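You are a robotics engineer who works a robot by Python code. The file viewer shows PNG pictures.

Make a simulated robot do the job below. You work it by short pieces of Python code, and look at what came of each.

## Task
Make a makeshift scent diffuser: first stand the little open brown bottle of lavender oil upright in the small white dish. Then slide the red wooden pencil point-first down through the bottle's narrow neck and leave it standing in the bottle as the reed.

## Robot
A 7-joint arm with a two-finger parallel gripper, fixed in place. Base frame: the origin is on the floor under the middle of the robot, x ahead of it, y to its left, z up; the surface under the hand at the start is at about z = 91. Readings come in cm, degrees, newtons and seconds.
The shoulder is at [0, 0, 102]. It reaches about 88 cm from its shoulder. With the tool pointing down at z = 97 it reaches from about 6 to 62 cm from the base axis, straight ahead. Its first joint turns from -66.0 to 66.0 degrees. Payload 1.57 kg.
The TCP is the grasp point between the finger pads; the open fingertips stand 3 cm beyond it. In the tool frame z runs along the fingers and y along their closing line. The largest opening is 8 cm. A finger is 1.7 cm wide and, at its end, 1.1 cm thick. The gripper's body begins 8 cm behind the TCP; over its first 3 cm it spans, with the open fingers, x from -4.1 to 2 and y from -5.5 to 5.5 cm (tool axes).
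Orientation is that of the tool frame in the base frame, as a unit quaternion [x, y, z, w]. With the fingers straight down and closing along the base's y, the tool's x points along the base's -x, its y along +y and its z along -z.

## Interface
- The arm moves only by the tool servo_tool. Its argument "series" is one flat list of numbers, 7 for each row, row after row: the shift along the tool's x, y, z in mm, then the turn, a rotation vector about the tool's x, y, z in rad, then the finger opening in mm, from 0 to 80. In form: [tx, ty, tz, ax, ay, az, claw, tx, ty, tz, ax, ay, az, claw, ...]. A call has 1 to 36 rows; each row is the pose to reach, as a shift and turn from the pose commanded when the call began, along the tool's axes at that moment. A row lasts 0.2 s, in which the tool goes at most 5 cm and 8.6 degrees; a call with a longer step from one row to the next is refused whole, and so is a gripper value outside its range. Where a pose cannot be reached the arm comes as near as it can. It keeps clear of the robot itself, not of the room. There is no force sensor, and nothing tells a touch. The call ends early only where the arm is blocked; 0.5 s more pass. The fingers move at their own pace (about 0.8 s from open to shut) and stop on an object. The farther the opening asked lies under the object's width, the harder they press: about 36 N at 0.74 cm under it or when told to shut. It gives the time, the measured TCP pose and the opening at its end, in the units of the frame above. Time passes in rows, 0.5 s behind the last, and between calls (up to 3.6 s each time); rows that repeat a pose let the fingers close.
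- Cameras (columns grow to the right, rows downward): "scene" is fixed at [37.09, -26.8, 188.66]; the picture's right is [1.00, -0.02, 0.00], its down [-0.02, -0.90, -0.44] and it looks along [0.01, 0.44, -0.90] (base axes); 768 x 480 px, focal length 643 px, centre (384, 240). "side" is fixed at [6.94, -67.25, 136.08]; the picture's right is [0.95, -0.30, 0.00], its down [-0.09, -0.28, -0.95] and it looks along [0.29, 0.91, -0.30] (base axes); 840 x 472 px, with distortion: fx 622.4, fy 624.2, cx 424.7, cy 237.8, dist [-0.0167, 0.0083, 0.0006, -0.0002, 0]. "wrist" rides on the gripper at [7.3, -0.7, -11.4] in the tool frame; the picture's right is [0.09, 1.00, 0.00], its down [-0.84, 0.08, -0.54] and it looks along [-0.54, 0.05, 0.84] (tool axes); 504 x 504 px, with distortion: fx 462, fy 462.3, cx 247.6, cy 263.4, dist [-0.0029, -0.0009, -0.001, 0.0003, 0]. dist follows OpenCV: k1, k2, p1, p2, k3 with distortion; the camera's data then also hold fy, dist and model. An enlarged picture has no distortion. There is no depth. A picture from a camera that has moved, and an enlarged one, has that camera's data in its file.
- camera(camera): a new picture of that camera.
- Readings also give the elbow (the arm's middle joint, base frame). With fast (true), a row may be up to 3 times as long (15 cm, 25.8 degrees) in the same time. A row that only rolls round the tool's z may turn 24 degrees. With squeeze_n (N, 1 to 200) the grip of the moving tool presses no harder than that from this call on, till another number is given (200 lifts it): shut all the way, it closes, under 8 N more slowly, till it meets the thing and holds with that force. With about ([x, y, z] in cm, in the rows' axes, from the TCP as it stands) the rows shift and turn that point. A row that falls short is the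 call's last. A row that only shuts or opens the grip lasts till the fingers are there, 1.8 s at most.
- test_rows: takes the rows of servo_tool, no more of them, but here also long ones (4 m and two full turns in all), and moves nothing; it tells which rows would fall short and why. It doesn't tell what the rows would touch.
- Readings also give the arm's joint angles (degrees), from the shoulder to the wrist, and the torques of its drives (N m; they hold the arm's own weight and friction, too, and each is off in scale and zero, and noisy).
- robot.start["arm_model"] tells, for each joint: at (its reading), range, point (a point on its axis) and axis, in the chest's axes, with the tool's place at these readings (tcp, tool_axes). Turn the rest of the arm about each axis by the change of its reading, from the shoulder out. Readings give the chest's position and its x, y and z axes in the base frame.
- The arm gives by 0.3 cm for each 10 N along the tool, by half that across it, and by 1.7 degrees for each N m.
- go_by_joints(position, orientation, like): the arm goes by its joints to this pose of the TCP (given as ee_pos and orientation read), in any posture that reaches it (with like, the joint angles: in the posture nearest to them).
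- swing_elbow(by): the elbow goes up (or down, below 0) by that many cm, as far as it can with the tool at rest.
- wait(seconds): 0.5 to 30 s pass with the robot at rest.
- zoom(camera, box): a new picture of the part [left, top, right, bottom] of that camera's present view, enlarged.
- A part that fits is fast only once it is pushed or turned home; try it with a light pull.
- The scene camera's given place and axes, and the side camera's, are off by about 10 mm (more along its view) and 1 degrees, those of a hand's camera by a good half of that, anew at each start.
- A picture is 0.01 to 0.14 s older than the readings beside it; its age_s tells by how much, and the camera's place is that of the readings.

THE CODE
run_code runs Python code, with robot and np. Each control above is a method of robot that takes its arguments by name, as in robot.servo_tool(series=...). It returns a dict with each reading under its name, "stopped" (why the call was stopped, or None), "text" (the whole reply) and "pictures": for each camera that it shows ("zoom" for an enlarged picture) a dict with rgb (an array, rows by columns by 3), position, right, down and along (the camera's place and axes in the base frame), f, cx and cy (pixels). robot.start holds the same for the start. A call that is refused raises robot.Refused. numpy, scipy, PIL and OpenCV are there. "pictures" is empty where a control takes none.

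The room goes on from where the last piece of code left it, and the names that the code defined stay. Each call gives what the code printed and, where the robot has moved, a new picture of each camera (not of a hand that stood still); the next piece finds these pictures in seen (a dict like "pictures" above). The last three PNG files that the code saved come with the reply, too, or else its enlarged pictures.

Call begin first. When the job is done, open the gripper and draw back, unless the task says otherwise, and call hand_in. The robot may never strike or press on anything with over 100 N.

Request:
begin()

```text
The code runs in /workdir/runs/start0.
clock: 0.0
ee_pos: [29.04, 25.22, 124.71]
orientation: [0.0, 1.0, 0.0, 0.0]
grip_width: 8.01
joint angles: [-41.0, 17.0, -8.7, 68.9, 0.0, 102.9, 41.0]
joint torques: [-0.25, -8.72, -4.81, -4.24, 0.02, 0.01, 0.0]
elbow: [8.44, 7.1, 137.35]
chest position: [-0.07, 0.05, 101.97]
chest axes: [[1.0, 0.0, 0.0], [0.0, 1.0, 0.0], [0.0, 0.0, 1.0]]
at 0 s; pictures: scene, wrist, side
```

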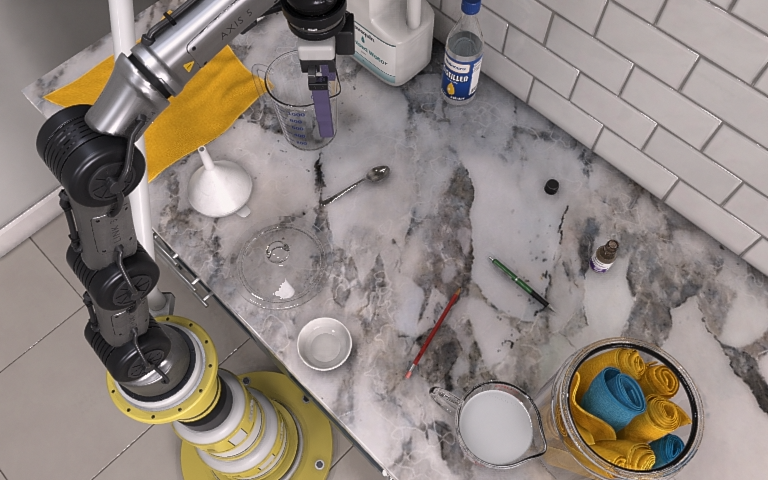

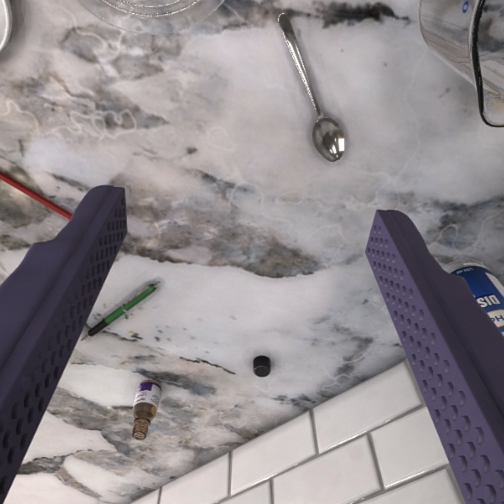

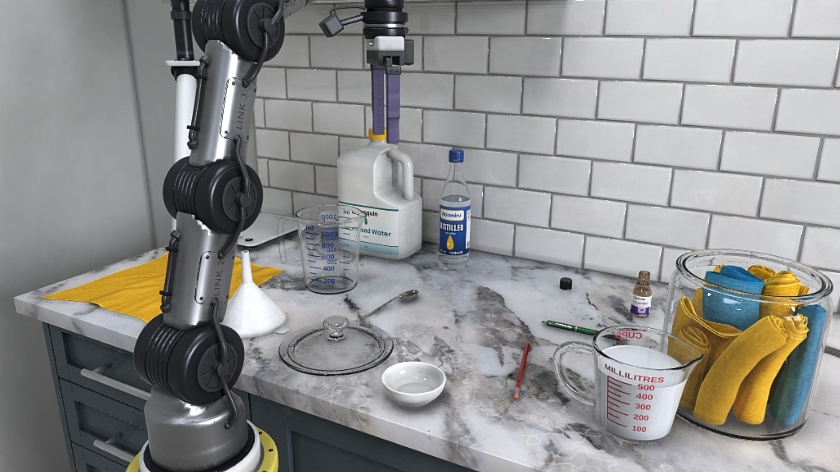

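```python
import pprint
s=robot.start
for k,v in s.items():
    if k=='pictures':
        for c,p in v.items(): print(c,{a:b for a,b in p.items() if a!='rgb'})
    else: print(k,v)
z1=robot.zoom(camera='scene',box=[560,215,660,295])
z2=robot.zoom(camera='side',box=[600,250,690,330])
z3=robot.zoom(camera='scene',box=[280,270,480,400])
print({a:b for a,b in z1['pictures']['zoom'].items() if a!='rgb'}, z1['pictures']['zoom']['rgb'].shape)
```

```text
stopped None
text clock: 0.0
ee_pos: [29.04, 25.22, 124.71]
orientation: [0.0, 1.0, 0.0, 0.0]
grip_width: 8.01
joint angles: [-41.0, 17.0, -8.7, 68.9, 0.0, 102.9, 41.0]
joint torques: [-0.25, -8.72, -4.81, -4.24, 0.02, 0.01, 0.0]
elbow: [8.44, 7.1, 137.35]
chest position: [-0.07, 0.05, 101.97]
chest axes: [[1.0, 0.0, 0.0], [0.0, 1.0, 0.0], [0.0, 0.0, 1.0]]
clock 0.0
ee_pos [29.04, 25.22, 124.71]
orientation [0.0, 1.0, 0.0, 0.0]
grip_width 8.01
joint angles [-41.0, 17.0, -8.7, 68.9, 0.0, 102.9, 41.0]
joint torques [-0.25, -8.72, -4.81, -4.24, 0.02, 0.01, 0.0]
elbow [8.44, 7.1, 137.35]
chest position [-0.07, 0.05, 101.97]
chest axes [[1.0, 0.0, 0.0], [0.0, 1.0, 0.0], [0.0, 0.0, 1.0]]
scene {'position': array([ 37.09, -26.8 , 188.66]), 'right': array([ 0.9998, -0.0186,  0.    ]), 'down': array([-0.0167, -0.8965, -0.4428]), 'along': array([ 0.0083,  0.4427, -0.8966]), 'f': 643.0, 'cx': 384.0, 'cy': 240.0, 'age_s': 0.131}
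wrist {'position': array([ 21.77,  24.57, 136.2 ]), 'right': array([-9.110e-02,  9.958e-01, -8.000e-04]), 'down': array([0.8367, 0.077 , 0.5423]), 'along': array([ 0.5401,  0.0488, -0.8402]), 'f': 462.0, 'cx': 247.6, 'cy': 263.4, 'fy': 462.3, 'dist': array([-0.0029, -0.0009, -0.001 ,  0.0003,  0.    ]), 'model': 'radial', 'age_s': 0.126}
side {'position': array([  6.94, -67.25, 136.08]), 'right': array([ 0.9528, -0.3035,  0.    ]), 'down': array([-0.0906, -0.2843, -0.9545]), 'along': array([ 0.2897,  0.9094, -0.2984]), 'f': 622.4, 'cx': 424.7, 'cy': 237.8, 'fy': 624.2, 'dist': array([-0.0167,  0.0083,  0.0006, -0.0002,  0.    ]), 'model': 'radial', 'age_s': 0.113}
arm_model {'at': [-41.05, 16.99, -8.71, 68.86, 0.0, 102.85, 41.05], 'range': [[-64.0, 64.0], [-84.0, 118.0], [-26.0, 95.0], [2.0, 147.0], [-164.0, 164.0], [-115.0, 115.0], [-172.0, 172.0]], 'point': [[0.0, 0.0, -11.8], [0.0, 0.0, 0.0], [4.07, 3.55, 17.67], [8.22, 7.16, 35.55], [14.57, 12.69, 40.41], [29.09, 25.33, 44.8], [29.09, 25.33, 38.2]], 'axis': [[0.0, 0.0, -1.0], [-0.6567, 0.7541, 0.0], [-0.6567, 0.7541, 0.0], [-0.6567, 0.7541, 0.0], [0.7352, 0.6402, 0.2225], [-0.6567, 0.7541, 0.0], [0.0001, 0.0001, -1.0]], 'slides': [False, False, False, False, False, False, False], 'tcp': [29.09, 25.33, 22.7], 'tool_axes': [[-1.0, 0.0, -0.0001], [0.0, 1.0, 0.0001], [0.0001, 0.0001, -1.0]]}
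{'position': array([ 37.09, -26.8 , 188.66]), 'right': array([ 0.9998, -0.0186,  0.    ]), 'down': array([-0.0167, -0.8965, -0.4428]), 'along': array([ 0.0083,  0.4427, -0.8966]), 'f': 3858.0, 'cx': -972.0, 'cy': 150.0, 'age_s': 0.131} (480, 768, 3)
at 0 s; pictures: 002_zoom.png, 003_zoom.png, 004_zoom.png
```

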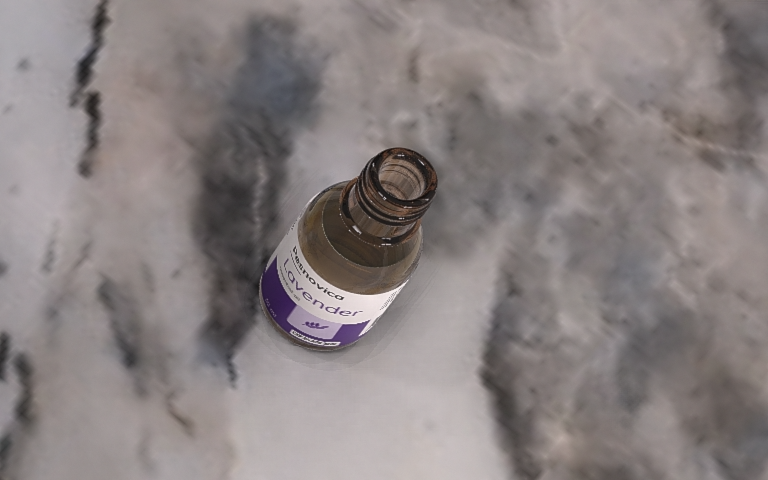

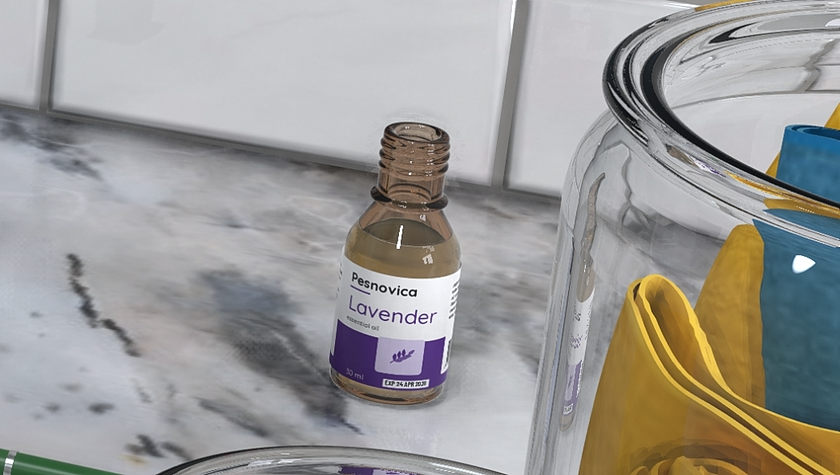

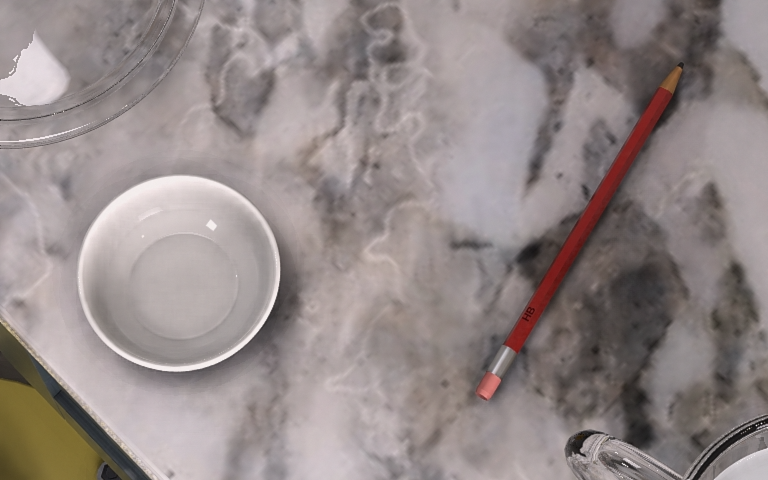

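```python
import cv2, numpy as np
from scipy.spatial.transform import Rotation as R, Slerp
from PIL import Image
np.set_printoptions(precision=3,suppress=True,linewidth=150)
def ray(p,u,v):
    fy=p.get('fy',p['f'])
    if 'dist' in p and p['dist'] is not None:
        K=np.array([[p['f'],0,p['cx']],[0,fy,p['cy']],[0,0,1.]])
        x,y=cv2.undistortPoints(np.array([[[u,v]]],float),K,np.array(p['dist'],float))[0,0]
    else: x,y=(u-p['cx'])/p['f'],(v-p['cy'])/fy
    d=np.array(p['along'])+x*np.array(p['right'])+y*np.array(p['down'])
    return np.array(p['position'],float),d/np.linalg.norm(d)
def onz(p,u,v,z):
    o,d=ray(p,u,v); return o+d*(z-o[2])/d[2]
def proj(p,X):
    X=np.atleast_2d(X)-p['position']
    c=np.stack([X@p['right'],X@p['down'],X@p['along']],1)
    K=np.array([[p['f'],0,p['cx']],[0,p.get('fy',p['f']),p['cy']],[0,0,1.]])
    d=np.array(p['dist'],float) if p.get('dist') is not None else np.zeros(5)
    return cv2.projectPoints(c,np.zeros(3),np.zeros(3),K,d)[0][:,0].squeeze()
def tri(rs):
    A=np.zeros((3,3));b=np.zeros(3)
    for o,d in rs:
        M=np.eye(3)-np.outer(d,d);A+=M;b+=M@o
    X=np.linalg.solve(A,b)
    return X,[round(float(np.linalg.norm(np.cross(X-o,d))),3) for o,d in rs]
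P0=robot.start['pictures']
Z1=z1['pictures']['zoom'];Z2=z2['pictures']['zoom'];Z3=z3['pictures']['zoom']
print('mouth',tri([ray(Z1,402,174),ray(Z2,416,133)]), tri([ray(Z1,402,174),ray(Z2,416,133),ray(P0['wrist'],139,435)]))
print('tip',tri([ray(Z3,682,63),ray(P0['side'],529,338)]))
print('eraser',tri([ray(Z3,485,396),ray(P0['side'],516,399)]))
print('dish',tri([ray(Z3,179,273),ray(P0['side'],413.5,377.5)]))
print('cap',tri([ray(P0['scene'],552,184),ray(P0['side'],566,280),ray(P0['wrist'],262,370)]))
print('spoon end',tri([ray(P0['scene'],322,204),ray(P0['side'],360,318),ray(P0['wrist'],282,15)]))
print('jar top',tri([ray(P0['scene'],630,410),ray(P0['side'],754,274)]))
print('jug top',tri([ray(P0['scene'],497,423),ray(P0['side'],641,346)]))
print(onz(Z3,682,63,91.3),onz(Z3,485,396,91.4))
```

```text
mouth (array([73.384, 16.424, 98.629]), [0.214, 0.214]) (array([72.891, 15.742, 99.061]), [0.515, 0.285, 0.4])
tip (array([50.007, 12.535, 91.619]), [0.331, 0.331])
eraser (array([40.853, -1.908, 90.921]), [0.331, 0.331])
dish (array([28.149,  2.759, 93.764]), [0.454, 0.454])
cap (array([66.935, 30.806, 92.548]), [0.492, 0.273, 0.47])
spoon end (array([26.102, 28.107, 91.533]), [1.293, 0.308, 1.057])
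jar top (array([ 67.479, -11.207, 108.981]), [0.023, 0.023])
jug top (array([ 52.281, -11.002, 101.425]), [0.126, 0.126])
[50.33  12.484 91.3  ] [41.117 -2.204 91.4  ]
at 0 s; pictures: none, as the robot has not moved
```

```python
a=robot.zoom(camera='side',box=[280,0,540,150])
b=robot.zoom(camera='side',box=[350,320,560,430])
c=robot.zoom(camera='scene',box=[240,0,430,150])
```

```text
at 0 s; pictures: 005_zoom.png, 006_zoom.png, 007_zoom.png
```

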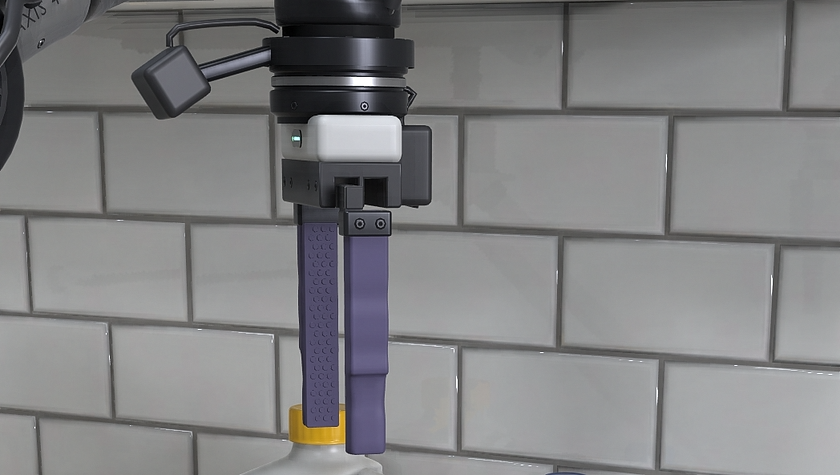

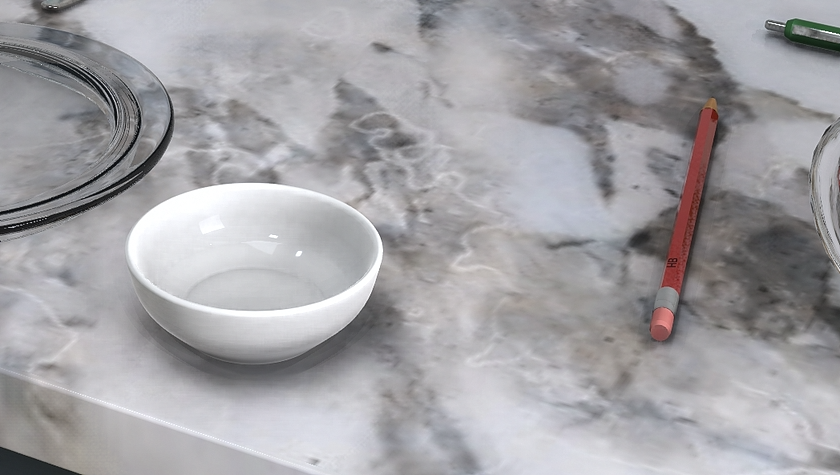

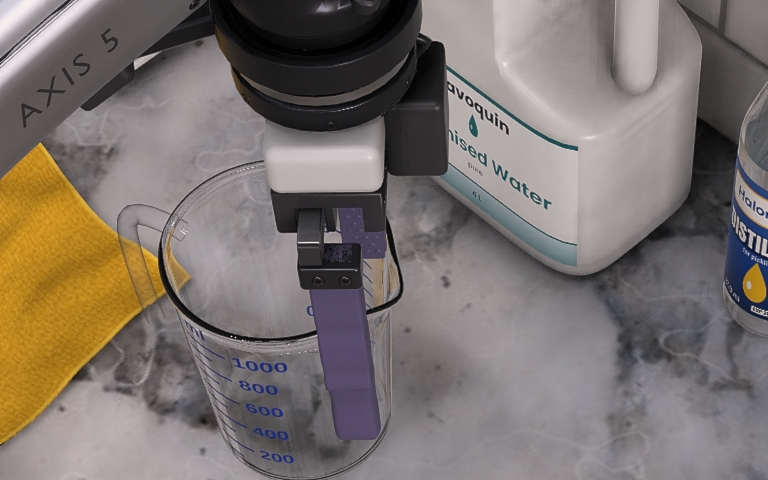

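```python
AM=robot.start['arm_model']
CH=np.array(robot.start['chest position'])
q0=np.array(AM['at']);PT=np.array(AM['point']);AX=np.array(AM['axis']);AX/=np.linalg.norm(AX,axis=1)[:,None]
RNG=np.array(AM['range'])
T0=np.eye(4);T0[:3,:3]=np.array(AM['tool_axes']).T;T0[:3,3]=AM['tcp']
def fk(q,pts=False):
    T=np.eye(4);P=[]
    for i in range(7):
        P.append(T[:3,:3]@PT[i]+T[:3,3]+CH)
        Ri=R.from_rotvec(AX[i]*np.radians(q[i]-q0[i])).as_matrix()
        Ti=np.eye(4);Ti[:3,:3]=Ri;Ti[:3,3]=PT[i]-Ri@PT[i];T=T@Ti
    T=T@T0;T[:3,3]+=CH
    return (T,np.array(P)) if pts else T
from scipy.optimize import least_squares
def ik(p,Rm,qi):
    def f(q):
        T=fk(q);return np.r_[T[:3,3]-p,20*R.from_matrix(T[:3,:3]@Rm.T).as_rotvec(),0.0005*(q-qi)]
    r=least_squares(f,np.clip(qi,RNG[:,0]+.01,RNG[:,1]-.01),bounds=(RNG[:,0],RNG[:,1]))
    return r.x,np.linalg.norm(r.fun[:6])
Rdown=np.diag([-1.,1,-1])
def ori(yaw,tilt,roll=0):
    # tool points down, tilted by tilt toward heading yaw; camera behind/below for tilt>0
    return R.from_euler('z',yaw,degrees=True).as_matrix()@R.from_euler('y',-tilt,degrees=True).as_matrix()@Rdown@R.from_euler('z',roll,degrees=True).as_matrix()
print(ori(0,30))
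S=P0['scene']
for n,uv in dict(wall1=(490,75),wall2=(600,160),wall3=(760,275),edge1=(155,232),edge2=(390,475),cap=(551,190),pen1=(490,259),pen2=(553,309),lid=(283,267),bot=(459,95),funnel=(220,190)).items(): print(n,onz(S,*uv,91))
for t in [25,30,35,40,45,60]:
    q,e=ik(np.array([73,16,97.]),ori(12,t),np.array([-12,60,10,30,0,60,0.]));print('bottle',t,q,round(e,2))
for t in [30,35,40,45]:
  for y in [5,45,90,-45,-80]:
    q,e=ik(np.array([28,2.7,97.5]),ori(y,t),np.array([0,10,20,100,0,60,0.]));print('dish',t,y,q,round(e,2))
```

```text
[[-0.866  0.     0.5  ]
 [ 0.     1.     0.   ]
 [-0.5    0.    -0.866]]
wall1 [59.218 56.73  91.   ]
wall2 [77.272 36.796 91.   ]
wall3 [99.888 13.828 91.   ]
edge1 [-1.002 23.667 91.   ]
edge2 [ 38.153 -16.2    91.   ]
cap [67.591 30.695 91.   ]
pen1 [55.622 17.553 91.   ]
pen2 [64.945  8.536 91.   ]
lid [21.143 16.735 91.   ]
bot [52.863 51.978 91.   ]
funnel [ 9.292 31.78  91.   ]
bottle 25 [-12.361  77.115  -8.809  14.445  -0.161  71.102   0.376] 0.55
bottle 30 [-12.371  62.312   6.034  24.466  -0.222  57.186   0.441] 0.0
bottle 35 [-12.38   53.463  14.108  32.506  -0.31   44.922   0.531] 0.0
bottle 40 [-12.39   47.695  19.673  38.005  -0.443  34.627   0.663] 0.0
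bottle 45 [-12.399  43.365  24.302  42.13   -0.666  25.204   0.884] 0.0
bottle 60 [-12.423  38.985  26.78   56.87    7.921  -2.662  -7.701] 0.0
dish 30 5 [ -5.658 -27.026  31.481 134.433  -1.712  11.116   2.25 ] 0.0
dish 30 45 [ 14.299 -36.864  54.102 113.825  41.54   40.415 -89.567] 0.0
dish 30 90 [  16.66   -12.811   39.571  108.371   33.911   59.159 -128.078] 0.0
dish 30 -45 [-27.326 -31.307  51.415 112.353 -41.611  45.841 101.547] 0.0
dish 30 -80 [-27.363 -12.43   39.307 108.271 -33.664  59.419 128.57 ] 0.0
dish 35 5 [ -5.707 -17.733  16.801 147.     20.452  -1.141 -19.869] 0.0
dish 35 45 [ 18.286 -42.454  61.024 111.751  48.225  43.394 -97.562] 0.0
dish 35 90 [  19.657  -12.178   41.796  106.845   37.493   62.552 -133.035] 0.0
dish 35 -45 [-31.299 -34.807  56.942 110.548 -47.534  49.063 109.026] 0.0
dish 35 -80 [-30.331 -11.735  41.473 106.745 -37.202  62.817 133.465] 0.0
dish 40 5 [ -5.803 -29.487  32.52  141.326   6.76   -4.388  -6.126] 0.0
dish 40 45 [  22.309  -46.927   66.755  110.414   54.402   46.831 -105.076] 0.0
dish 40 90 [  22.377  -11.098   43.724  105.449   40.583   66.018 -137.453] 0.0
dish 40 -45 [-35.164 -37.296  61.565 109.236 -52.842  52.625 115.941] 0.0
dish 40 -80 [-33.024 -10.606  43.354 105.344 -40.253  66.283 137.825] 0.0
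dish 45 5 [ -5.896 -35.64   39.973 140.453   3.727  -9.805  -3.039] 0.0
dish 45 45 [  26.273  -50.164   71.384  109.736   60.092   50.585 -112.212] 0.0
dish 45 90 [  24.814   -9.633   45.411  104.15    43.25    69.509 -141.408] 0.0
dish 45 -45 [-38.84  -38.763  65.389 108.332 -57.567  56.403 122.372] 0.0
dish 45 -80 [-35.433  -9.101  44.998 104.039 -42.887  69.773 141.726] 0.0
at 0 s; pictures: none, as the robot has not moved
```

```python
CMD={'p':np.array(robot.start['ee_pos'],float),'R':R.from_quat(robot.start['orientation']).as_matrix(),'g':80.}
LAST=robot.start
def rows_for(way,g=None,v=3.0,w=6.0,minrows=2):
    p0,R0=CMD['p'],CMD['R'];g=CMD['g'] if g is None else g
    rows=[];pa,Ra=p0,R0
    for pb,Rb in way:
        pb=np.array(pb,float);rv=R.from_matrix(Ra.T@Rb).as_rotvec()
        n=max(minrows,int(np.ceil(1.5*max(np.linalg.norm(pb-pa)/v,np.degrees(np.linalg.norm(rv))/w))))
        for i in range(1,n+1):
            s=i/n;s=s*s*(3-2*s)
            rows.append((pa+(pb-pa)*s,Ra@R.from_rotvec(rv*s).as_matrix(),g))
        pa,Ra=pb,Rb
    return rows
def flat(rows):
    out=[]
    for p,Rm,g in rows:
        out+=list(10*CMD['R'].T@(p-CMD['p']))+list(R.from_matrix(CMD['R'].T@Rm).as_rotvec())+[g]
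    return [float(x) for x in out]
def rep(r):
    Rm=R.from_quat(r['orientation']).as_matrix()
    print('pos',r['ee_pos'],'err',np.array(r['ee_pos'])-CMD['p'],'rot err',np.degrees(R.from_matrix(Rm@CMD['R'].T).as_rotvec()),'grip',r['grip_width'],'stop',r['stopped'],'\n   q',r['joint angles'],'tq',r['joint torques'])
def run(rows,quiet=False,**kw):
    global LAST
    for i in range(0,len(rows),36):
        ch=rows[i:i+36]
        r=robot.servo_tool(series=flat(ch),**kw);LAST=r
        CMD['p'],CMD['R'],CMD['g']=ch[-1]
        if r['stopped']:
            rep(r);print(r['text']);raise RuntimeError('stopped')
    if not quiet: rep(r)
    return r
def move(p,Rm=None,g=None,v=3.0,w=6.0,quiet=False,**kw):
    return run(rows_for([(p,CMD['R'] if Rm is None else Rm)],g,v,w),quiet,**kw)
def test(way,**k):
    rows=rows_for(way,**k)
    if len(rows)>36: rows=[rows[int(i)] for i in np.linspace(0,len(rows)-1,36)]
    print(robot.test_rows(series=flat(rows))['text'])
VIEWS=[]
def snap(name=None):
    r=robot.camera(camera='wrist');p=r['pictures']['wrist']
    p=dict(p);p['ee']=np.array(r.get('ee_pos',LAST['ee_pos']));p['Rm']=R.from_quat(r.get('orientation',LAST['orientation'])).as_matrix();p['name']=name
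    VIEWS.append(p);return p
snap('start')
test([([36,8,116],ori(0,0))])
r=move([36,8,116],ori(0,0));print(r['text'],r['pictures'].keys())
snap('a')
```

```text
every row is in reach
pos [36.12, 8.15, 116.03] err [0.12 0.15 0.03] rot err [0.115 0.    0.   ] grip 8.01 stop None 
   q [-12.6, 8.2, -0.9, 88.6, 0.1, 84.1, 12.6] tq [-0.46, -7.33, -4.91, -4.87, -0.09, 0.05, 0.01]
clock: 2.6
ee_pos: [36.12, 8.15, 116.03]
orientation: [0.0, 1.0, 0.001, 0.0]
grip_width: 8.01
joint angles: [-12.6, 8.2, -0.9, 88.6, 0.1, 84.1, 12.6]
joint torques: [-0.46, -7.33, -4.91, -4.87, -0.09, 0.05, 0.01]
elbow: [7.72, 1.82, 138.46]
joints allow a turn about the tool's z of: [160.0, -180.0]
chest position: [-0.07, 0.05, 101.97]
chest axes: [[1.0, 0.0, 0.0], [0.0, 1.0, 0.0], [0.0, 0.0, 1.0]] dict_keys([])
at 3 s; pictures: scene, wrist, side
```

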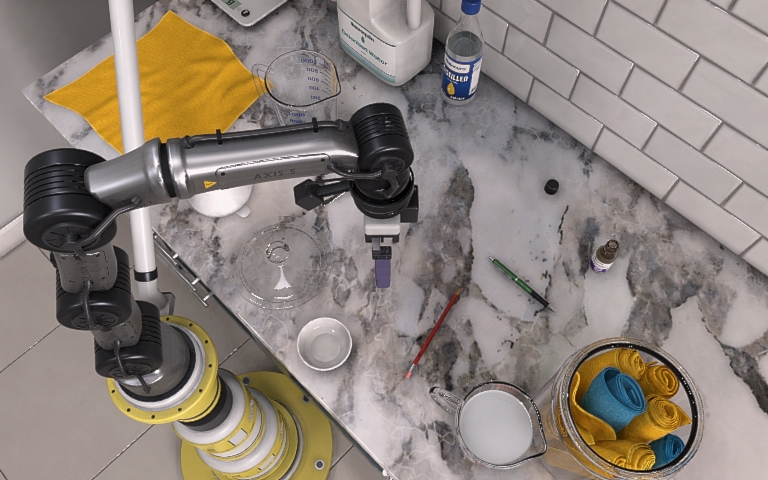

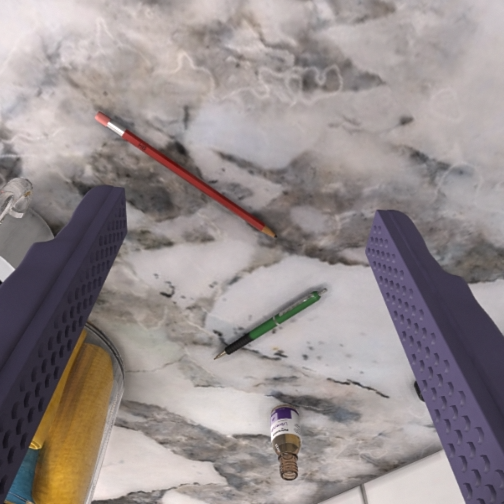

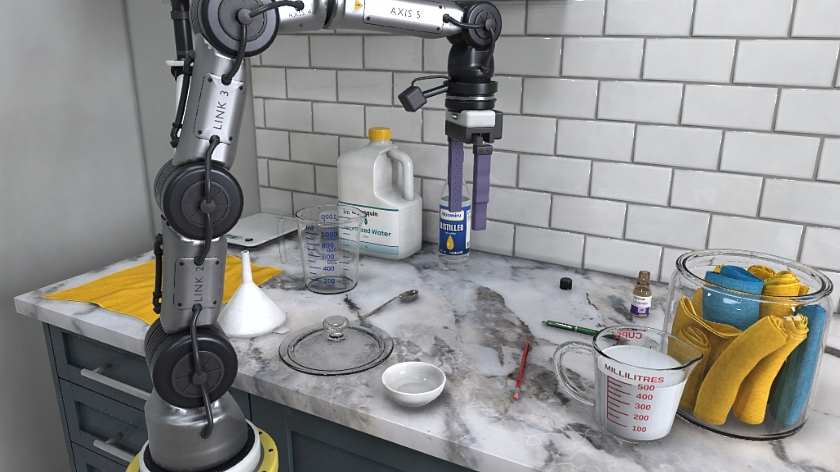

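```python
poses={'b':([40,8,109],ori(60,-10)),'c':([40,18,109],ori(-60,-10)),'d':([31,3,105],ori(0,-25)),'e':([31,8,106],ori(-70,-20)),'f':([46,8,106],ori(10,-20)),'g':([56,13,108],ori(10,0))}
for n,(p,Rm) in poses.items():
    q,e=ik(np.array(p,float),Rm,np.array(LAST['joint angles']));print(n,q,round(e,2))
for n,(p,Rm) in poses.items():
    move(p,Rm);snap(n)
im=[v['rgb'] for v in VIEWS[-6:]]
Image.fromarray(np.vstack([np.hstack(im[:3]),np.hstack(im[3:])])).save('views.png')
```

```text
b [-15.034  18.032   2.039  85.728  -7.13   81.377 -43.452] 0.0
c [-19.205  19.781   1.652  83.563  10.078  77.09   76.768] 0.0
d [-4.18  13.713  6.893 97.559  1.768 86.776  3.69 ] 0.0
e [ -1.441   2.466   7.443 108.67   20.284  69.272  62.885] 0.0
f [-9.823 39.222 -1.625 62.773 -0.062 99.629 -0.177] 0.0
g [-13.008  49.214  -6.061  43.524  -0.001  93.321   3.008] 0.0
pos [39.94, 8.13, 108.95] err [-0.06  0.13 -0.05] rot err [-0.01  -0.061  0.137] grip 8.01 stop None 
   q [-15.2, 17.4, 3.1, 85.3, -7.2, 81.1, -43.4] tq [0.04, -10.63, -5.37, -4.1, -0.12, 0.05, -0.01]
pos [40.08, 18.07, 109.06] err [0.08 0.07 0.06] rot err [0.029 0.18  0.038] grip 8.01 stop None 
   q [-19.5, 18.9, 4.0, 81.8, 10.1, 77.6, 77.1] tq [-0.37, -10.03, -5.88, -4.69, 0.2, 0.06, -0.01]
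pos [30.97, 3.07, 104.89] err [-0.03  0.07 -0.11] rot err [ 0.199 -0.042 -0.162] grip 8.01 stop None 
   q [-4.3, 12.0, 10.2, 95.8, 2.0, 86.9, 3.8] tq [-0.15, -8.2, -5.16, -3.8, 0.04, 0.45, -0.02]
pos [31.13, 8.15, 105.94] err [ 0.13  0.15 -0.06] rot err [ 0.152  0.177 -0.202] grip 8.01 stop None 
   q [-1.8, 0.4, 11.9, 106.0, 20.3, 69.6, 63.5] tq [-0.51, -6.98, -4.9, -3.81, 0.31, 0.1, 0.0]
pos [46.14, 8.13, 105.97] err [ 0.14  0.13 -0.03] rot err [-0.021  0.227 -0.099] grip 8.01 stop None 
   q [-9.9, 37.8, 2.0, 60.4, 0.1, 100.0, 0.0] tq [-0.37, -14.01, -6.54, -4.22, -0.03, 0.28, -0.02]
pos [56.13, 13.05, 107.94] err [ 0.13  0.05 -0.06] rot err [-0.114 -0.01  -0.016] grip 8.01 stop None 
   q [-13.2, 48.0, -3.3, 41.8, -0.1, 93.5, 3.2] tq [-0.5, -15.08, -6.64, -4.12, 0.02, -0.07, 0.04]
at 26 s; pictures: scene, wrist, side, views.png
```

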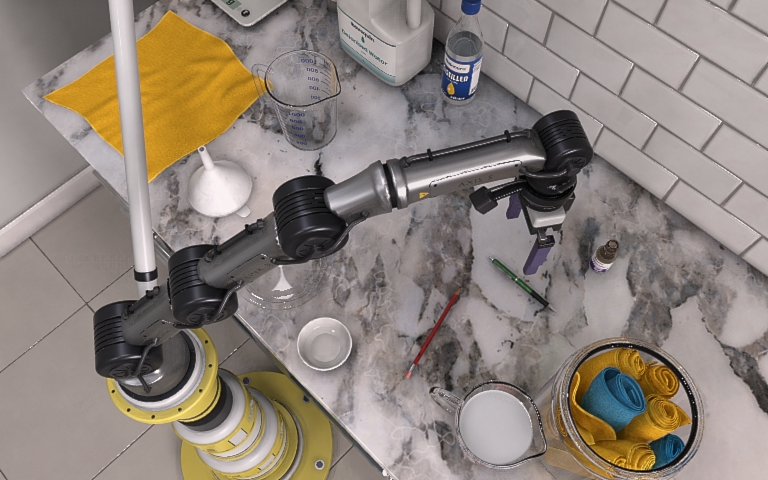

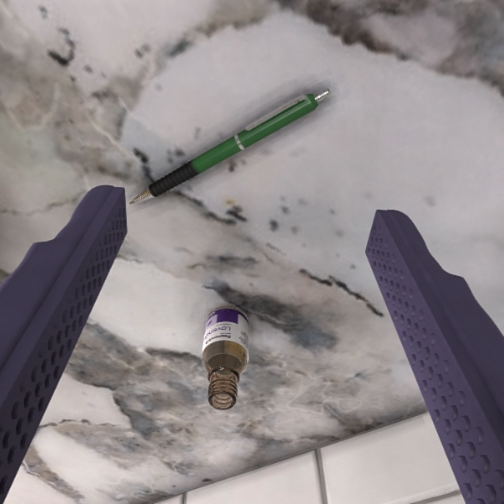

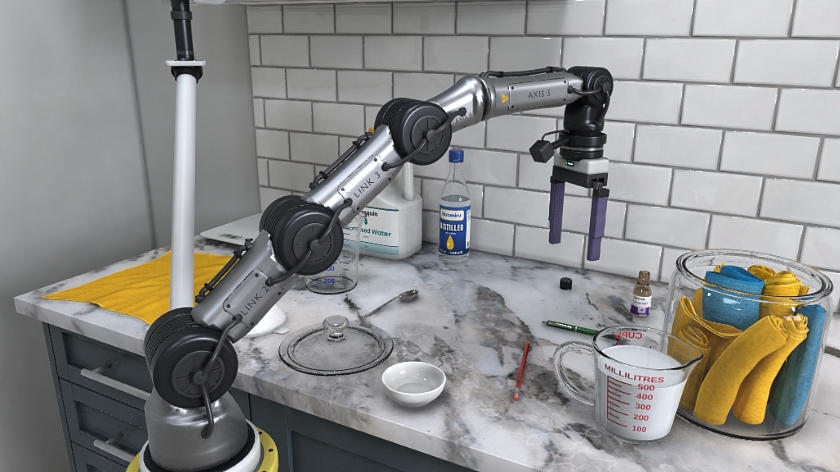

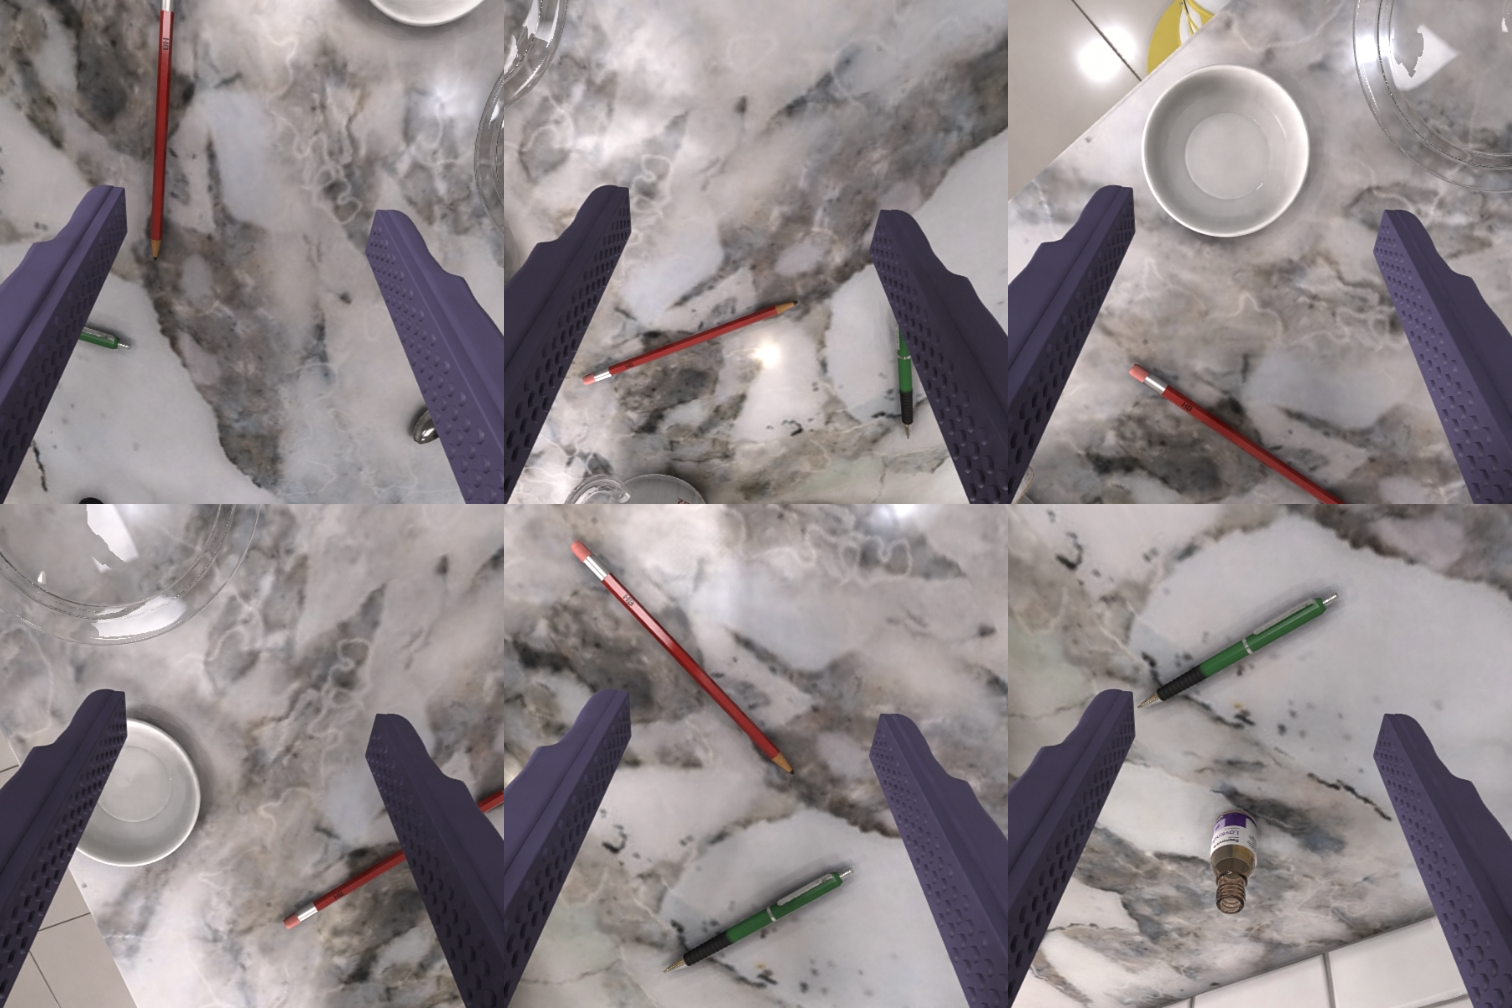

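```python
for v in VIEWS:
    print(v['name'],v['Rm'].T@(v['position']-v['ee']),v['Rm'].T@v['right'],v['Rm'].T@v['along'])
SC=dict(seen['scene']);SD=dict(seen['side'])
def Kof(p): return np.array([[p['f'],0,p['cx']],[0,p.get('fy',p['f']),p['cy']],[0,0,1.]])
def Dof(p): return np.array(p['dist'],float) if p.get('dist') is not None else np.zeros(5)
def Rof(p):
    M=np.stack([p['right'],p['down'],p['along']],1);U,_,Vt=np.linalg.svd(M);return U@Vt
X0,Y0,RES=15,-20,0.07
gx,gy=np.meshgrid(X0+np.arange(1100)*RES,Y0+np.arange(950)*RES)
def fingermask(p):
    m=np.full((504,504),255,np.uint8)
    cv2.fillPoly(m,[np.array([(0,270),(30,232),(85,175),(135,178),(137,240),(10,504),(0,504)]),np.array([(368,200),(415,200),(470,265),(504,300),(504,504),(462,504),(356,260)])],0)
    return m
def rect(p,z=91,wr=True):
    X=np.stack([gx.ravel(),gy.ravel(),np.full(gx.size,z)],1)
    c=(X-p['position'])@Rof(p);x=c[:,0]/c[:,2];y=c[:,1]/c[:,2]
    k=Dof(p);r2=x*x+y*y;ff=1+k[0]*r2+k[1]*r2*r2
    xd=x*ff+2*k[2]*x*y+k[3]*(r2+2*x*x);yd=y*ff+k[2]*(r2+2*y*y)+2*k[3]*x*y
    K=Kof(p);u=(xd*K[0,0]+K[0,2]);v=(yd*K[1,1]+K[1,2]);bad=(c[:,2]<1)|(r2>1.5);u[bad]=-9;v[bad]=-9
    u=u.reshape(gx.shape).astype('f');v=v.reshape(gx.shape).astype('f')
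    img=cv2.remap(np.ascontiguousarray(p['rgb']).astype(np.uint8),u,v,cv2.INTER_CUBIC)
    m0=fingermask(p) if wr else np.full(p['rgb'].shape[:2],255,np.uint8)
    m=cv2.remap(m0,u,v,cv2.INTER_NEAREST);m=cv2.erode(m,np.ones((15,15),np.uint8))
    return img,m,u,v
sift=cv2.SIFT_create(contrastThreshold=0.012)
def feats(p,wr=True):
    img,m,u,v=rect(p,wr=wr);g=cv2.cvtColor(img,cv2.COLOR_RGB2GRAY)
    k,d=sift.detectAndCompute(g,m);xy=np.array([a.pt for a in k],'f')
    W=np.c_[X0+xy[:,0]*RES,Y0+xy[:,1]*RES,np.full(len(xy),91.)]
    c=(W-p['position'])@Rof(p);n=c/c[:,2:]
    return dict(xy=xy,d=d,n=n)
zs=robot.zoom(camera='scene',box=[330,230,560,400])['pictures']['zoom']
zd=robot.zoom(camera='side',box=[420,270,620,420])['pictures']['zoom']
ALL=VIEWS+[zs,zd]
F=[feats(p,i<len(VIEWS)) for i,p in enumerate(ALL)]
def match(a,b):
    ms=cv2.BFMatcher().knnMatch(a['d'],b['d'],k=2)
    ms=[(m.queryIdx,m.trainIdx) for m,n in ms if m.distance<0.8*n.distance and np.linalg.norm(a['xy'][m.queryIdx]-b['xy'][m.trainIdx])*RES<4]
    if len(ms)<12: return None
    ms=np.array(ms);H,inl=cv2.findHomography(a['xy'][ms[:,0]],b['xy'][ms[:,1]],cv2.RANSAC,1.5)
    if H is None or inl.sum()<12: return None
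    return ms[inl.ravel()>0]
PAIRS=[]
for i in range(len(ALL)):
    for j in range(i+1,len(ALL)):
        ms=match(F[i],F[j])
        if ms is not None:
            PAIRS.append((i,j,F[i]['n'][ms[:,0]],F[j]['n'][ms[:,1]]));print(i,j,len(ms),np.mean(F[j]['xy'][ms[:,1]]-F[i]['xy'][ms[:,0]],0)*RES)
```

```text
start [  7.27  -0.65 -11.49] [0.091 0.996 0.001] [-0.54   0.049  0.84 ]
a [  7.29   -0.807 -11.472] [ 0.091  0.996 -0.001] [-0.539  0.05   0.841]
b [  7.399  -0.747 -11.613] [0.092 0.996 0.004] [-0.541  0.047  0.84 ]
c [  7.287  -0.749 -11.517] [0.091 0.996 0.002] [-0.54   0.048  0.84 ]
d [  7.35   -0.718 -11.461] [0.091 0.996 0.002] [-0.538  0.047  0.841]
e [  7.273  -0.775 -11.505] [0.093 0.996 0.   ] [-0.542  0.051  0.839]
f [  7.386  -0.834 -11.4  ] [ 0.093  0.996 -0.001] [-0.54   0.051  0.84 ]
g [  7.331  -0.703 -11.587] [0.091 0.996 0.002] [-0.54   0.048  0.84 ]
0 1 865 [0.055 0.309]
0 2 609 [-0.192  0.471]
0 3 322 [ 0.064 -0.036]
0 4 157 [0.115 0.308]
0 5 291 [0.248 0.122]
0 6 137 [-0.073  0.348]
0 7 403 [-0.105  0.267]
0 8 441 [1.663 0.971]
0 9 648 [0.827 1.118]
1 2 568 [-0.123  0.081]
1 3 649 [ 0.116 -0.462]
1 4 367 [0.192 0.031]
1 5 475 [ 0.309 -0.232]
1 6 480 [0.007 0.029]
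1 7 599 [-0.242 -0.065]
1 8 858 [1.5   0.786]
1 9 775 [0.737 0.821]
2 3 489 [ 0.195 -0.52 ]
2 4 268 [0.289 0.021]
2 5 332 [ 0.469 -0.222]
2 6 268 [ 0.045 -0.05 ]
2 7 37 [-0.283 -0.254]
2 8 540 [1.716 0.68 ]
2 9 672 [0.979 0.71 ]
3 4 240 [0.156 0.499]
3 5 218 [0.33 0.2 ]
3 6 394 [-0.098  0.496]
3 7 154 [-0.513  0.388]
3 8 602 [1.286 1.243]
3 9 506 [0.694 1.24 ]
4 5 391 [ 0.127 -0.272]
4 6 176 [-0.219 -0.056]
4 8 416 [1.503 0.84 ]
4 9 318 [0.571 0.928]
5 6 160 [-0.423  0.221]
5 8 495 [1.417 1.065]
5 9 413 [0.576 1.225]
6 7 162 [-0.399 -0.165]
6 8 483 [1.368 0.732]
6 9 297 [0.767 0.837]
7 8 208 [1.441 0.745]
7 9 191 [0.594 0.367]
8 9 828 [-0.803  0.145]
at 26 s; pictures: 026_zoom.png, 027_zoom.png
```

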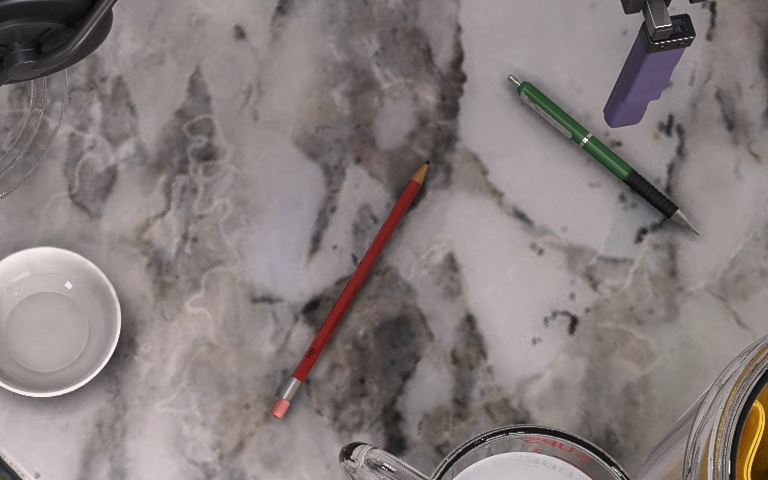

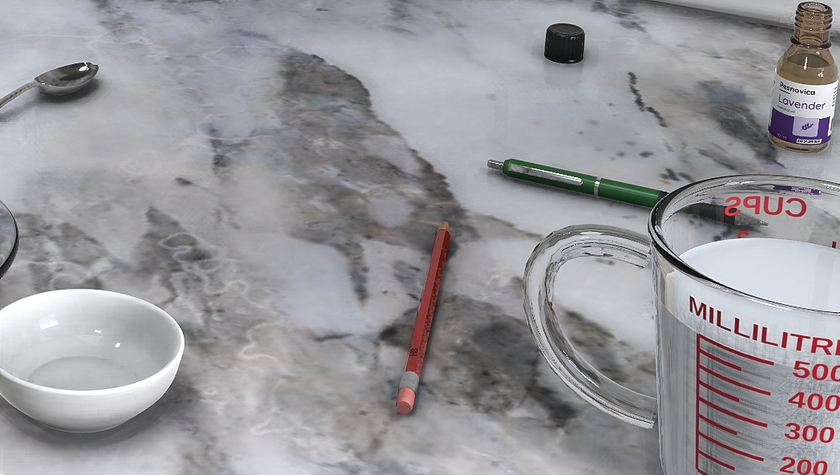

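```python
NV=len(VIEWS)
HE_t=np.mean([v['Rm'].T@(v['position']-v['ee']) for v in VIEWS],0)
HE_R=R.from_matrix([v['Rm'].T@Rof(v) for v in VIEWS]).mean().as_matrix()
rs=np.random.RandomState(0)
PS=[]
for i,j,a,b in PAIRS:
    k=rs.permutation(len(a))[:120];PS.append((i,j,a[k],b[k]))
def corr(o,Rc,x): return o+Rc@x[:3],Rc@R.from_rotvec(np.radians(x[3:6])).as_matrix()
def base_pose(v):
    o=(v['position']+v['ee']+v['Rm']@HE_t)/2
    Rc=R.from_matrix([Rof(v),v['Rm']@HE_R]).mean().as_matrix();return o,Rc
BP=[base_pose(v) for v in VIEWS]+[(zs['position'],Rof(zs)),(zd['position'],Rof(zd))]
def cams(x):
    C=[]
    for i in range(NV):
        o,Rc=corr(*BP[i],x[:6]);C.append(corr(o,Rc,x[19+6*i:25+6*i]))
    C.append(corr(*BP[NV],x[7:13]));C.append(corr(*BP[NV+1],x[13:19]));return C
def res(x):
    C=cams(x);z=91+x[6];out=[]
    for i,j,a,b in PS:
        da=a@C[i][1].T;db=b@C[j][1].T
        A=C[i][0]+da*((z-C[i][0][2])/da[:,2:]);B=C[j][0]+db*((z-C[j][0][2])/db[:,2:])
        out.append(((A-B)[:,:2]/0.08).ravel())
    out+= [x[:3]/0.5,x[3:6]/0.5,x[7:19]/1.0,(x[19:].reshape(-1,6)/np.array([.04]*3+[.07]*3)).ravel()]
    return np.concatenate(out)
sol=least_squares(res,np.zeros(19+6*NV));x=sol.x
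cov=np.linalg.inv(sol.jac.T@sol.jac);sd=np.sqrt(np.diag(cov))
print('HE',x[:6],sd[:6]);print('z',91+x[6],sd[6]);print('scene',x[7:13],sd[7:13]);print('side',x[13:19],sd[13:19]);print(x[19:].reshape(-1,6));print('rms',np.sqrt(np.mean(sol.fun**2))*0.08)
CAL=x.copy();ZT=91+x[6]
def setpose(p,o,Rc):
    p=dict(p);p['position']=o;p['right'],p['down'],p['along']=Rc.T;return p
def fix(p,kind):
    if kind=='wrist':
        o,Rc=base_pose(p) if 'ee' in p else (p['position'],Rof(p));return setpose(p,*corr(o,Rc,CAL[:6]))
    return setpose(p,*corr(p['position'],Rof(p),CAL[7:13] if kind=='scene' else CAL[13:19]))
CV=[setpose(v,*c) for v,c in zip(VIEWS,cams(CAL))]
CT,CR=corr(HE_t,HE_R,CAL[:6]);print('cam in tool',CT,CR)
z1f,z2f,z3f=fix(Z1,'scene'),fix(Z2,'side'),fix(Z3,'scene')
print('mouth',tri([ray(z1f,402,174),ray(z2f,416,133),ray(CV[7],222,399),ray(CV[1],289.5,473)]))
```

```text
HE [ 0.027 -0.188  0.579 -0.018 -0.143 -0.124] [0.028 0.044 0.095 0.03  0.044 0.078]
z 91.1554933490495 0.10477396903422474
scene [-0.538  0.396 -1.405 -0.155 -0.674 -0.444] [0.124 0.132 0.145 0.067 0.068 0.073]
side [-0.226 -0.192 -0.998 -0.343 -0.315 -0.717] [0.131 0.098 0.125 0.012 0.079 0.025]
[[ 0.022  0.041  0.009  0.02   0.073 -0.038]
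 [ 0.002 -0.016  0.012  0.008  0.017 -0.061]
 [-0.054  0.003  0.027  0.03  -0.098  0.26 ]
 [-0.005 -0.036  0.048  0.028  0.035 -0.162]
 [ 0.031  0.03  -0.058 -0.112 -0.024  0.07 ]
 [-0.01   0.037  0.03  -0.031 -0.021 -0.227]
 [ 0.005 -0.071  0.013  0.051 -0.03   0.176]
 [ 0.009  0.012 -0.077  0.006  0.045 -0.02 ]]
rms 0.0203330083314202
cam in tool [  7.17   -0.707 -10.917] [[ 0.092 -0.836 -0.541]
 [ 0.996  0.08   0.046]
 [ 0.004 -0.543  0.84 ]]
mouth (array([71.926, 15.63 , 99.01 ]), [0.06, 0.073, 0.056, 0.107])
at 26 s; pictures: none, as the robot has not moved
```

```python
from PIL import ImageDraw
W0=dict(position=CT,right=CR[:,0],down=CR[:,1],along=CR[:,2],f=462.,fy=462.3,cx=247.6,cy=263.4,dist=VIEWS[0]['dist'])
for sy in (-1,1):
    for sx in (1,-1): print(sx,sy,proj(W0,np.array([sx*.85,sy*4.0,3.])))
for uv in [(125,188),(127,232),(377,210),(366,253)]:
    o,d=ray(W0,*uv);t=(np.sign(d[1]-0.04)*4.005-o[1])/d[1];print(uv,o+t*d, o+d*(3-o[2])/d[2])
def circ(c,r,z,n=60):
    a=np.linspace(0,2*np.pi,n);return np.c_[c[0]+r*np.cos(a),c[1]+r*np.sin(a),np.full(n,z)]
def overlay(p,curves,crop=None,scale=1):
    im=Image.fromarray(np.array(p['rgb']).astype(np.uint8));off=np.zeros(2)
    if crop: im=im.crop(crop);off=np.array(crop[:2])
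    im=im.resize((int(im.width*scale),int(im.height*scale)),Image.BICUBIC);d=ImageDraw.Draw(im)
    for c in curves:
        uv=np.atleast_2d(proj(p,c));uv=(uv-off+0.5)*scale-0.5
        for u,v in uv: d.ellipse([u-.8,v-.8,u+.8,v+.8],fill=(0,255,0))
    return im
def hcat(ims):
    W=sum(i.width for i in ims);H=max(i.height for i in ims);o=Image.new('RGB',(W,H));x=0
    for i in ims: o.paste(i,(x,0));x+=i.width
    return o
z6f=fix(b['pictures']['zoom'],'side') if isinstance(b,dict) else fix(robot.zoom(camera='side',box=[350,320,560,430])['pictures']['zoom'],'side')
# dish rim fit from extreme points
def fitcirc(obs,x0):
    def f(x):
        out=[]
        for p,uvs in obs:
            for u,v in uvs: out.append(np.linalg.norm(onz(p,u,v,x[2])[:2]-x[:2])-x[3])
        return out
    s=least_squares(f,x0);return s.x,np.abs(s.fun).max()
D,e=fitcirc([(CV[4],[(134,150),(301,150),(218,65),(218,236)]),(z3f,[(78,273),(280,270),(180,175),(178,371)]),(z6f,[(126,245),(383,252),(255,183)]),(CV[5],[(200,296),(130,362)])],[27,2,94,4]);print('dish rim',D,e)
Df,e=fitcirc([(CV[4],[(177,156),(263,156),(220,112),(220,198)]),(z3f,[(128,286),(238,286),(183,233),(183,339)]),(z6f,[(255,269)])],[27,2,91.7,2]);print('dish floor',Df,e)
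M=np.array([71.93,15.63,99.0])
cs=[circ(M,1.0,99.0),circ(M,0.63,99.0),circ(M,1.62,ZT+0.3),circ(M,1.62,ZT+4.4)]
hcat([overlay(z1f,cs,(230,120,470,380),2),overlay(z2f,cs,(300,100,500,420),2),overlay(CV[7],cs,(180,290,280,420),5)]).save('o1.png')
cs=[circ(D,D[3],D[2]),circ(Df,Df[3],Df[2])]
hcat([overlay(z3f,cs,(60,160,300,390),2),overlay(z6f,cs,(110,160,400,390),2),overlay(CV[4],cs,(120,50,320,250),2.5)]).save('o2.png')
```

```text
1 -1 [130.192 185.238]
-1 -1 [132.446 231.177]
1 1 [373.188 206.335]
-1 1 [361.615 250.04 ]
(125, 188) [ 1.048 -4.005  2.327] [ 0.737 -4.173  3.   ]
(127, 232) [-0.475 -4.005  2.267] [-0.9   -4.188  3.   ]
(377, 210) [0.933 4.005 2.561] [0.73  4.158 3.   ]
(366, 253) [-0.662  4.005  2.498] [-0.955  4.181  3.   ]
dish rim [26.888  1.57  94.138  4.202] 0.053720661747227005
dish floor [26.841  1.622 91.866  2.332] 0.05149551076771264
at 26 s; pictures: o1.png, o2.png
```

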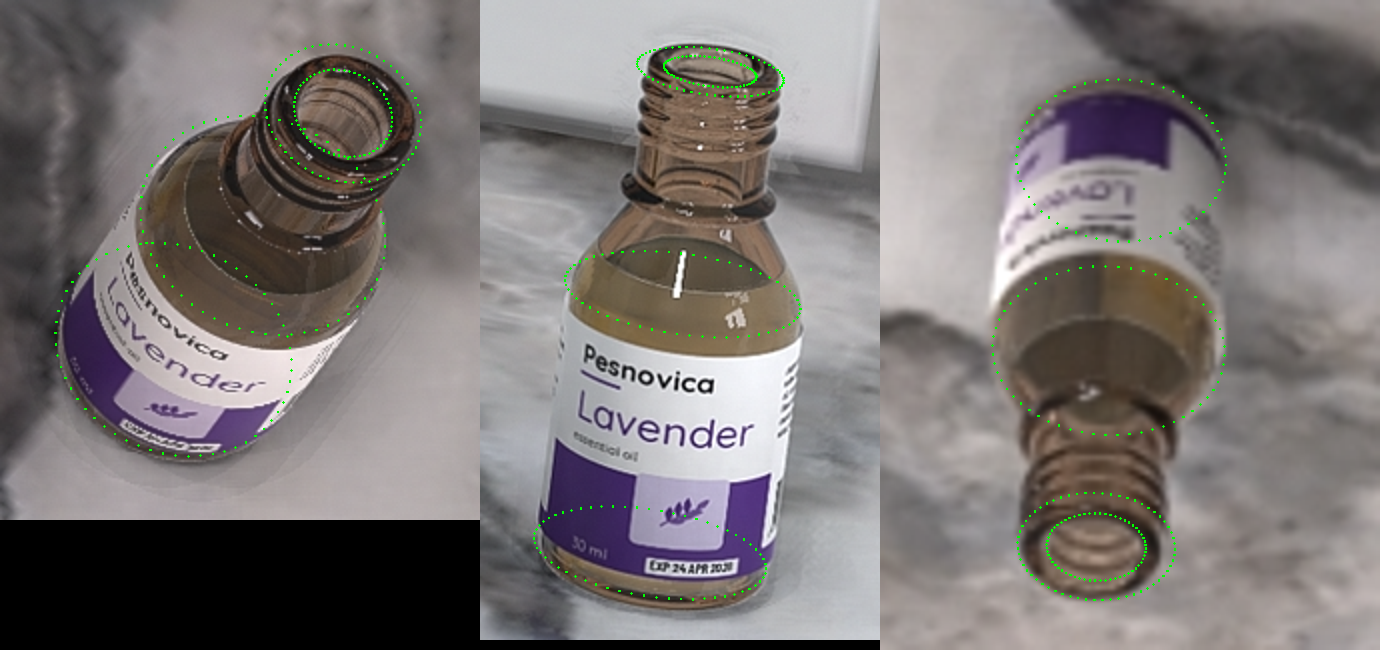

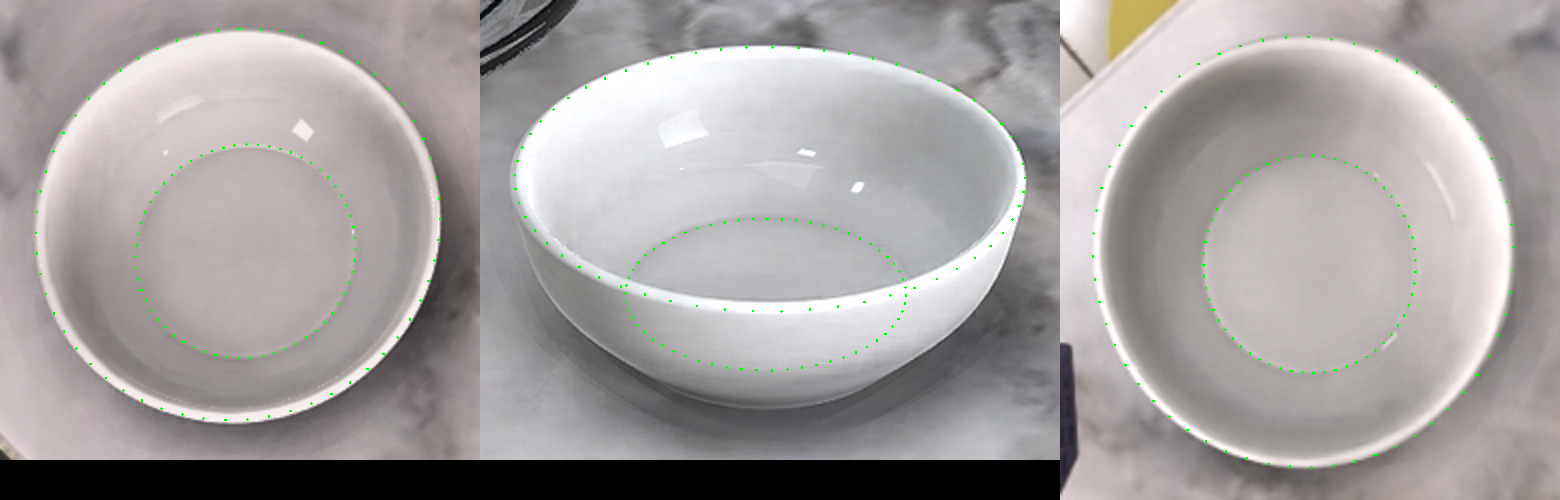

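```python
def toolpts(P,r=None):
    r=r or LAST;return np.array(r['ee_pos'])+np.atleast_2d(P)@R.from_quat(r['orientation']).as_matrix().T
def seg(a,b,n=12): return np.linspace(a,b,n)
def fingers(g):
    out=[]
    for s in (-1,1):
        y=s*g/2;y2=s*(g/2+1.1)
        out+=[seg((.85,y,3),(-.85,y,3)),seg((.85,y2,3),(-.85,y2,3)),seg((.85,y,3),(.85,y,-3)),seg((-.85,y,3),(-.85,y,-3)),seg((.85,y,3),(.85,y2,3),6),seg((-.85,y,3),(-.85,y2,3),6)]
    return np.vstack(out)
def zoomat(cam,X,half):
    ref={'scene':fix(SC,'scene'),'side':fix(SD,'side')}[cam]
    u,v=proj(ref,np.array(X,float));H,W=ref['rgb'].shape[:2];hh=half*H/W
    l=np.clip(u-half,0,W-2*half);t=np.clip(v-hh,0,H-2*hh)
    return fix(robot.zoom(camera=cam,box=[float(l),float(t),float(l+2*half),float(t+2*hh)])['pictures']['zoom'],cam)
def zoomw(box):
    r=robot.zoom(camera='wrist',box=box);p=dict(r['pictures']['zoom']);p['ee']=np.array(LAST['ee_pos']);p['Rm']=R.from_quat(LAST['orientation']).as_matrix();return fix(p,'wrist')
FP=toolpts(fingers(8.0))
za=zoomat('side',toolpts([0,0,1])[0],70);zb=zoomat('scene',toolpts([0,0,1])[0],70)
hcat([overlay(za,[FP]),overlay(zb,[FP])]).save('o1.png')
w1=zoomw([70,160,170,260]);w2=zoomw([340,185,440,285])
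hcat([overlay(w1,[FP]),overlay(w2,[FP])]).save('o2.png')
```

```text
at 26 s; pictures: o1.png, o2.png
```

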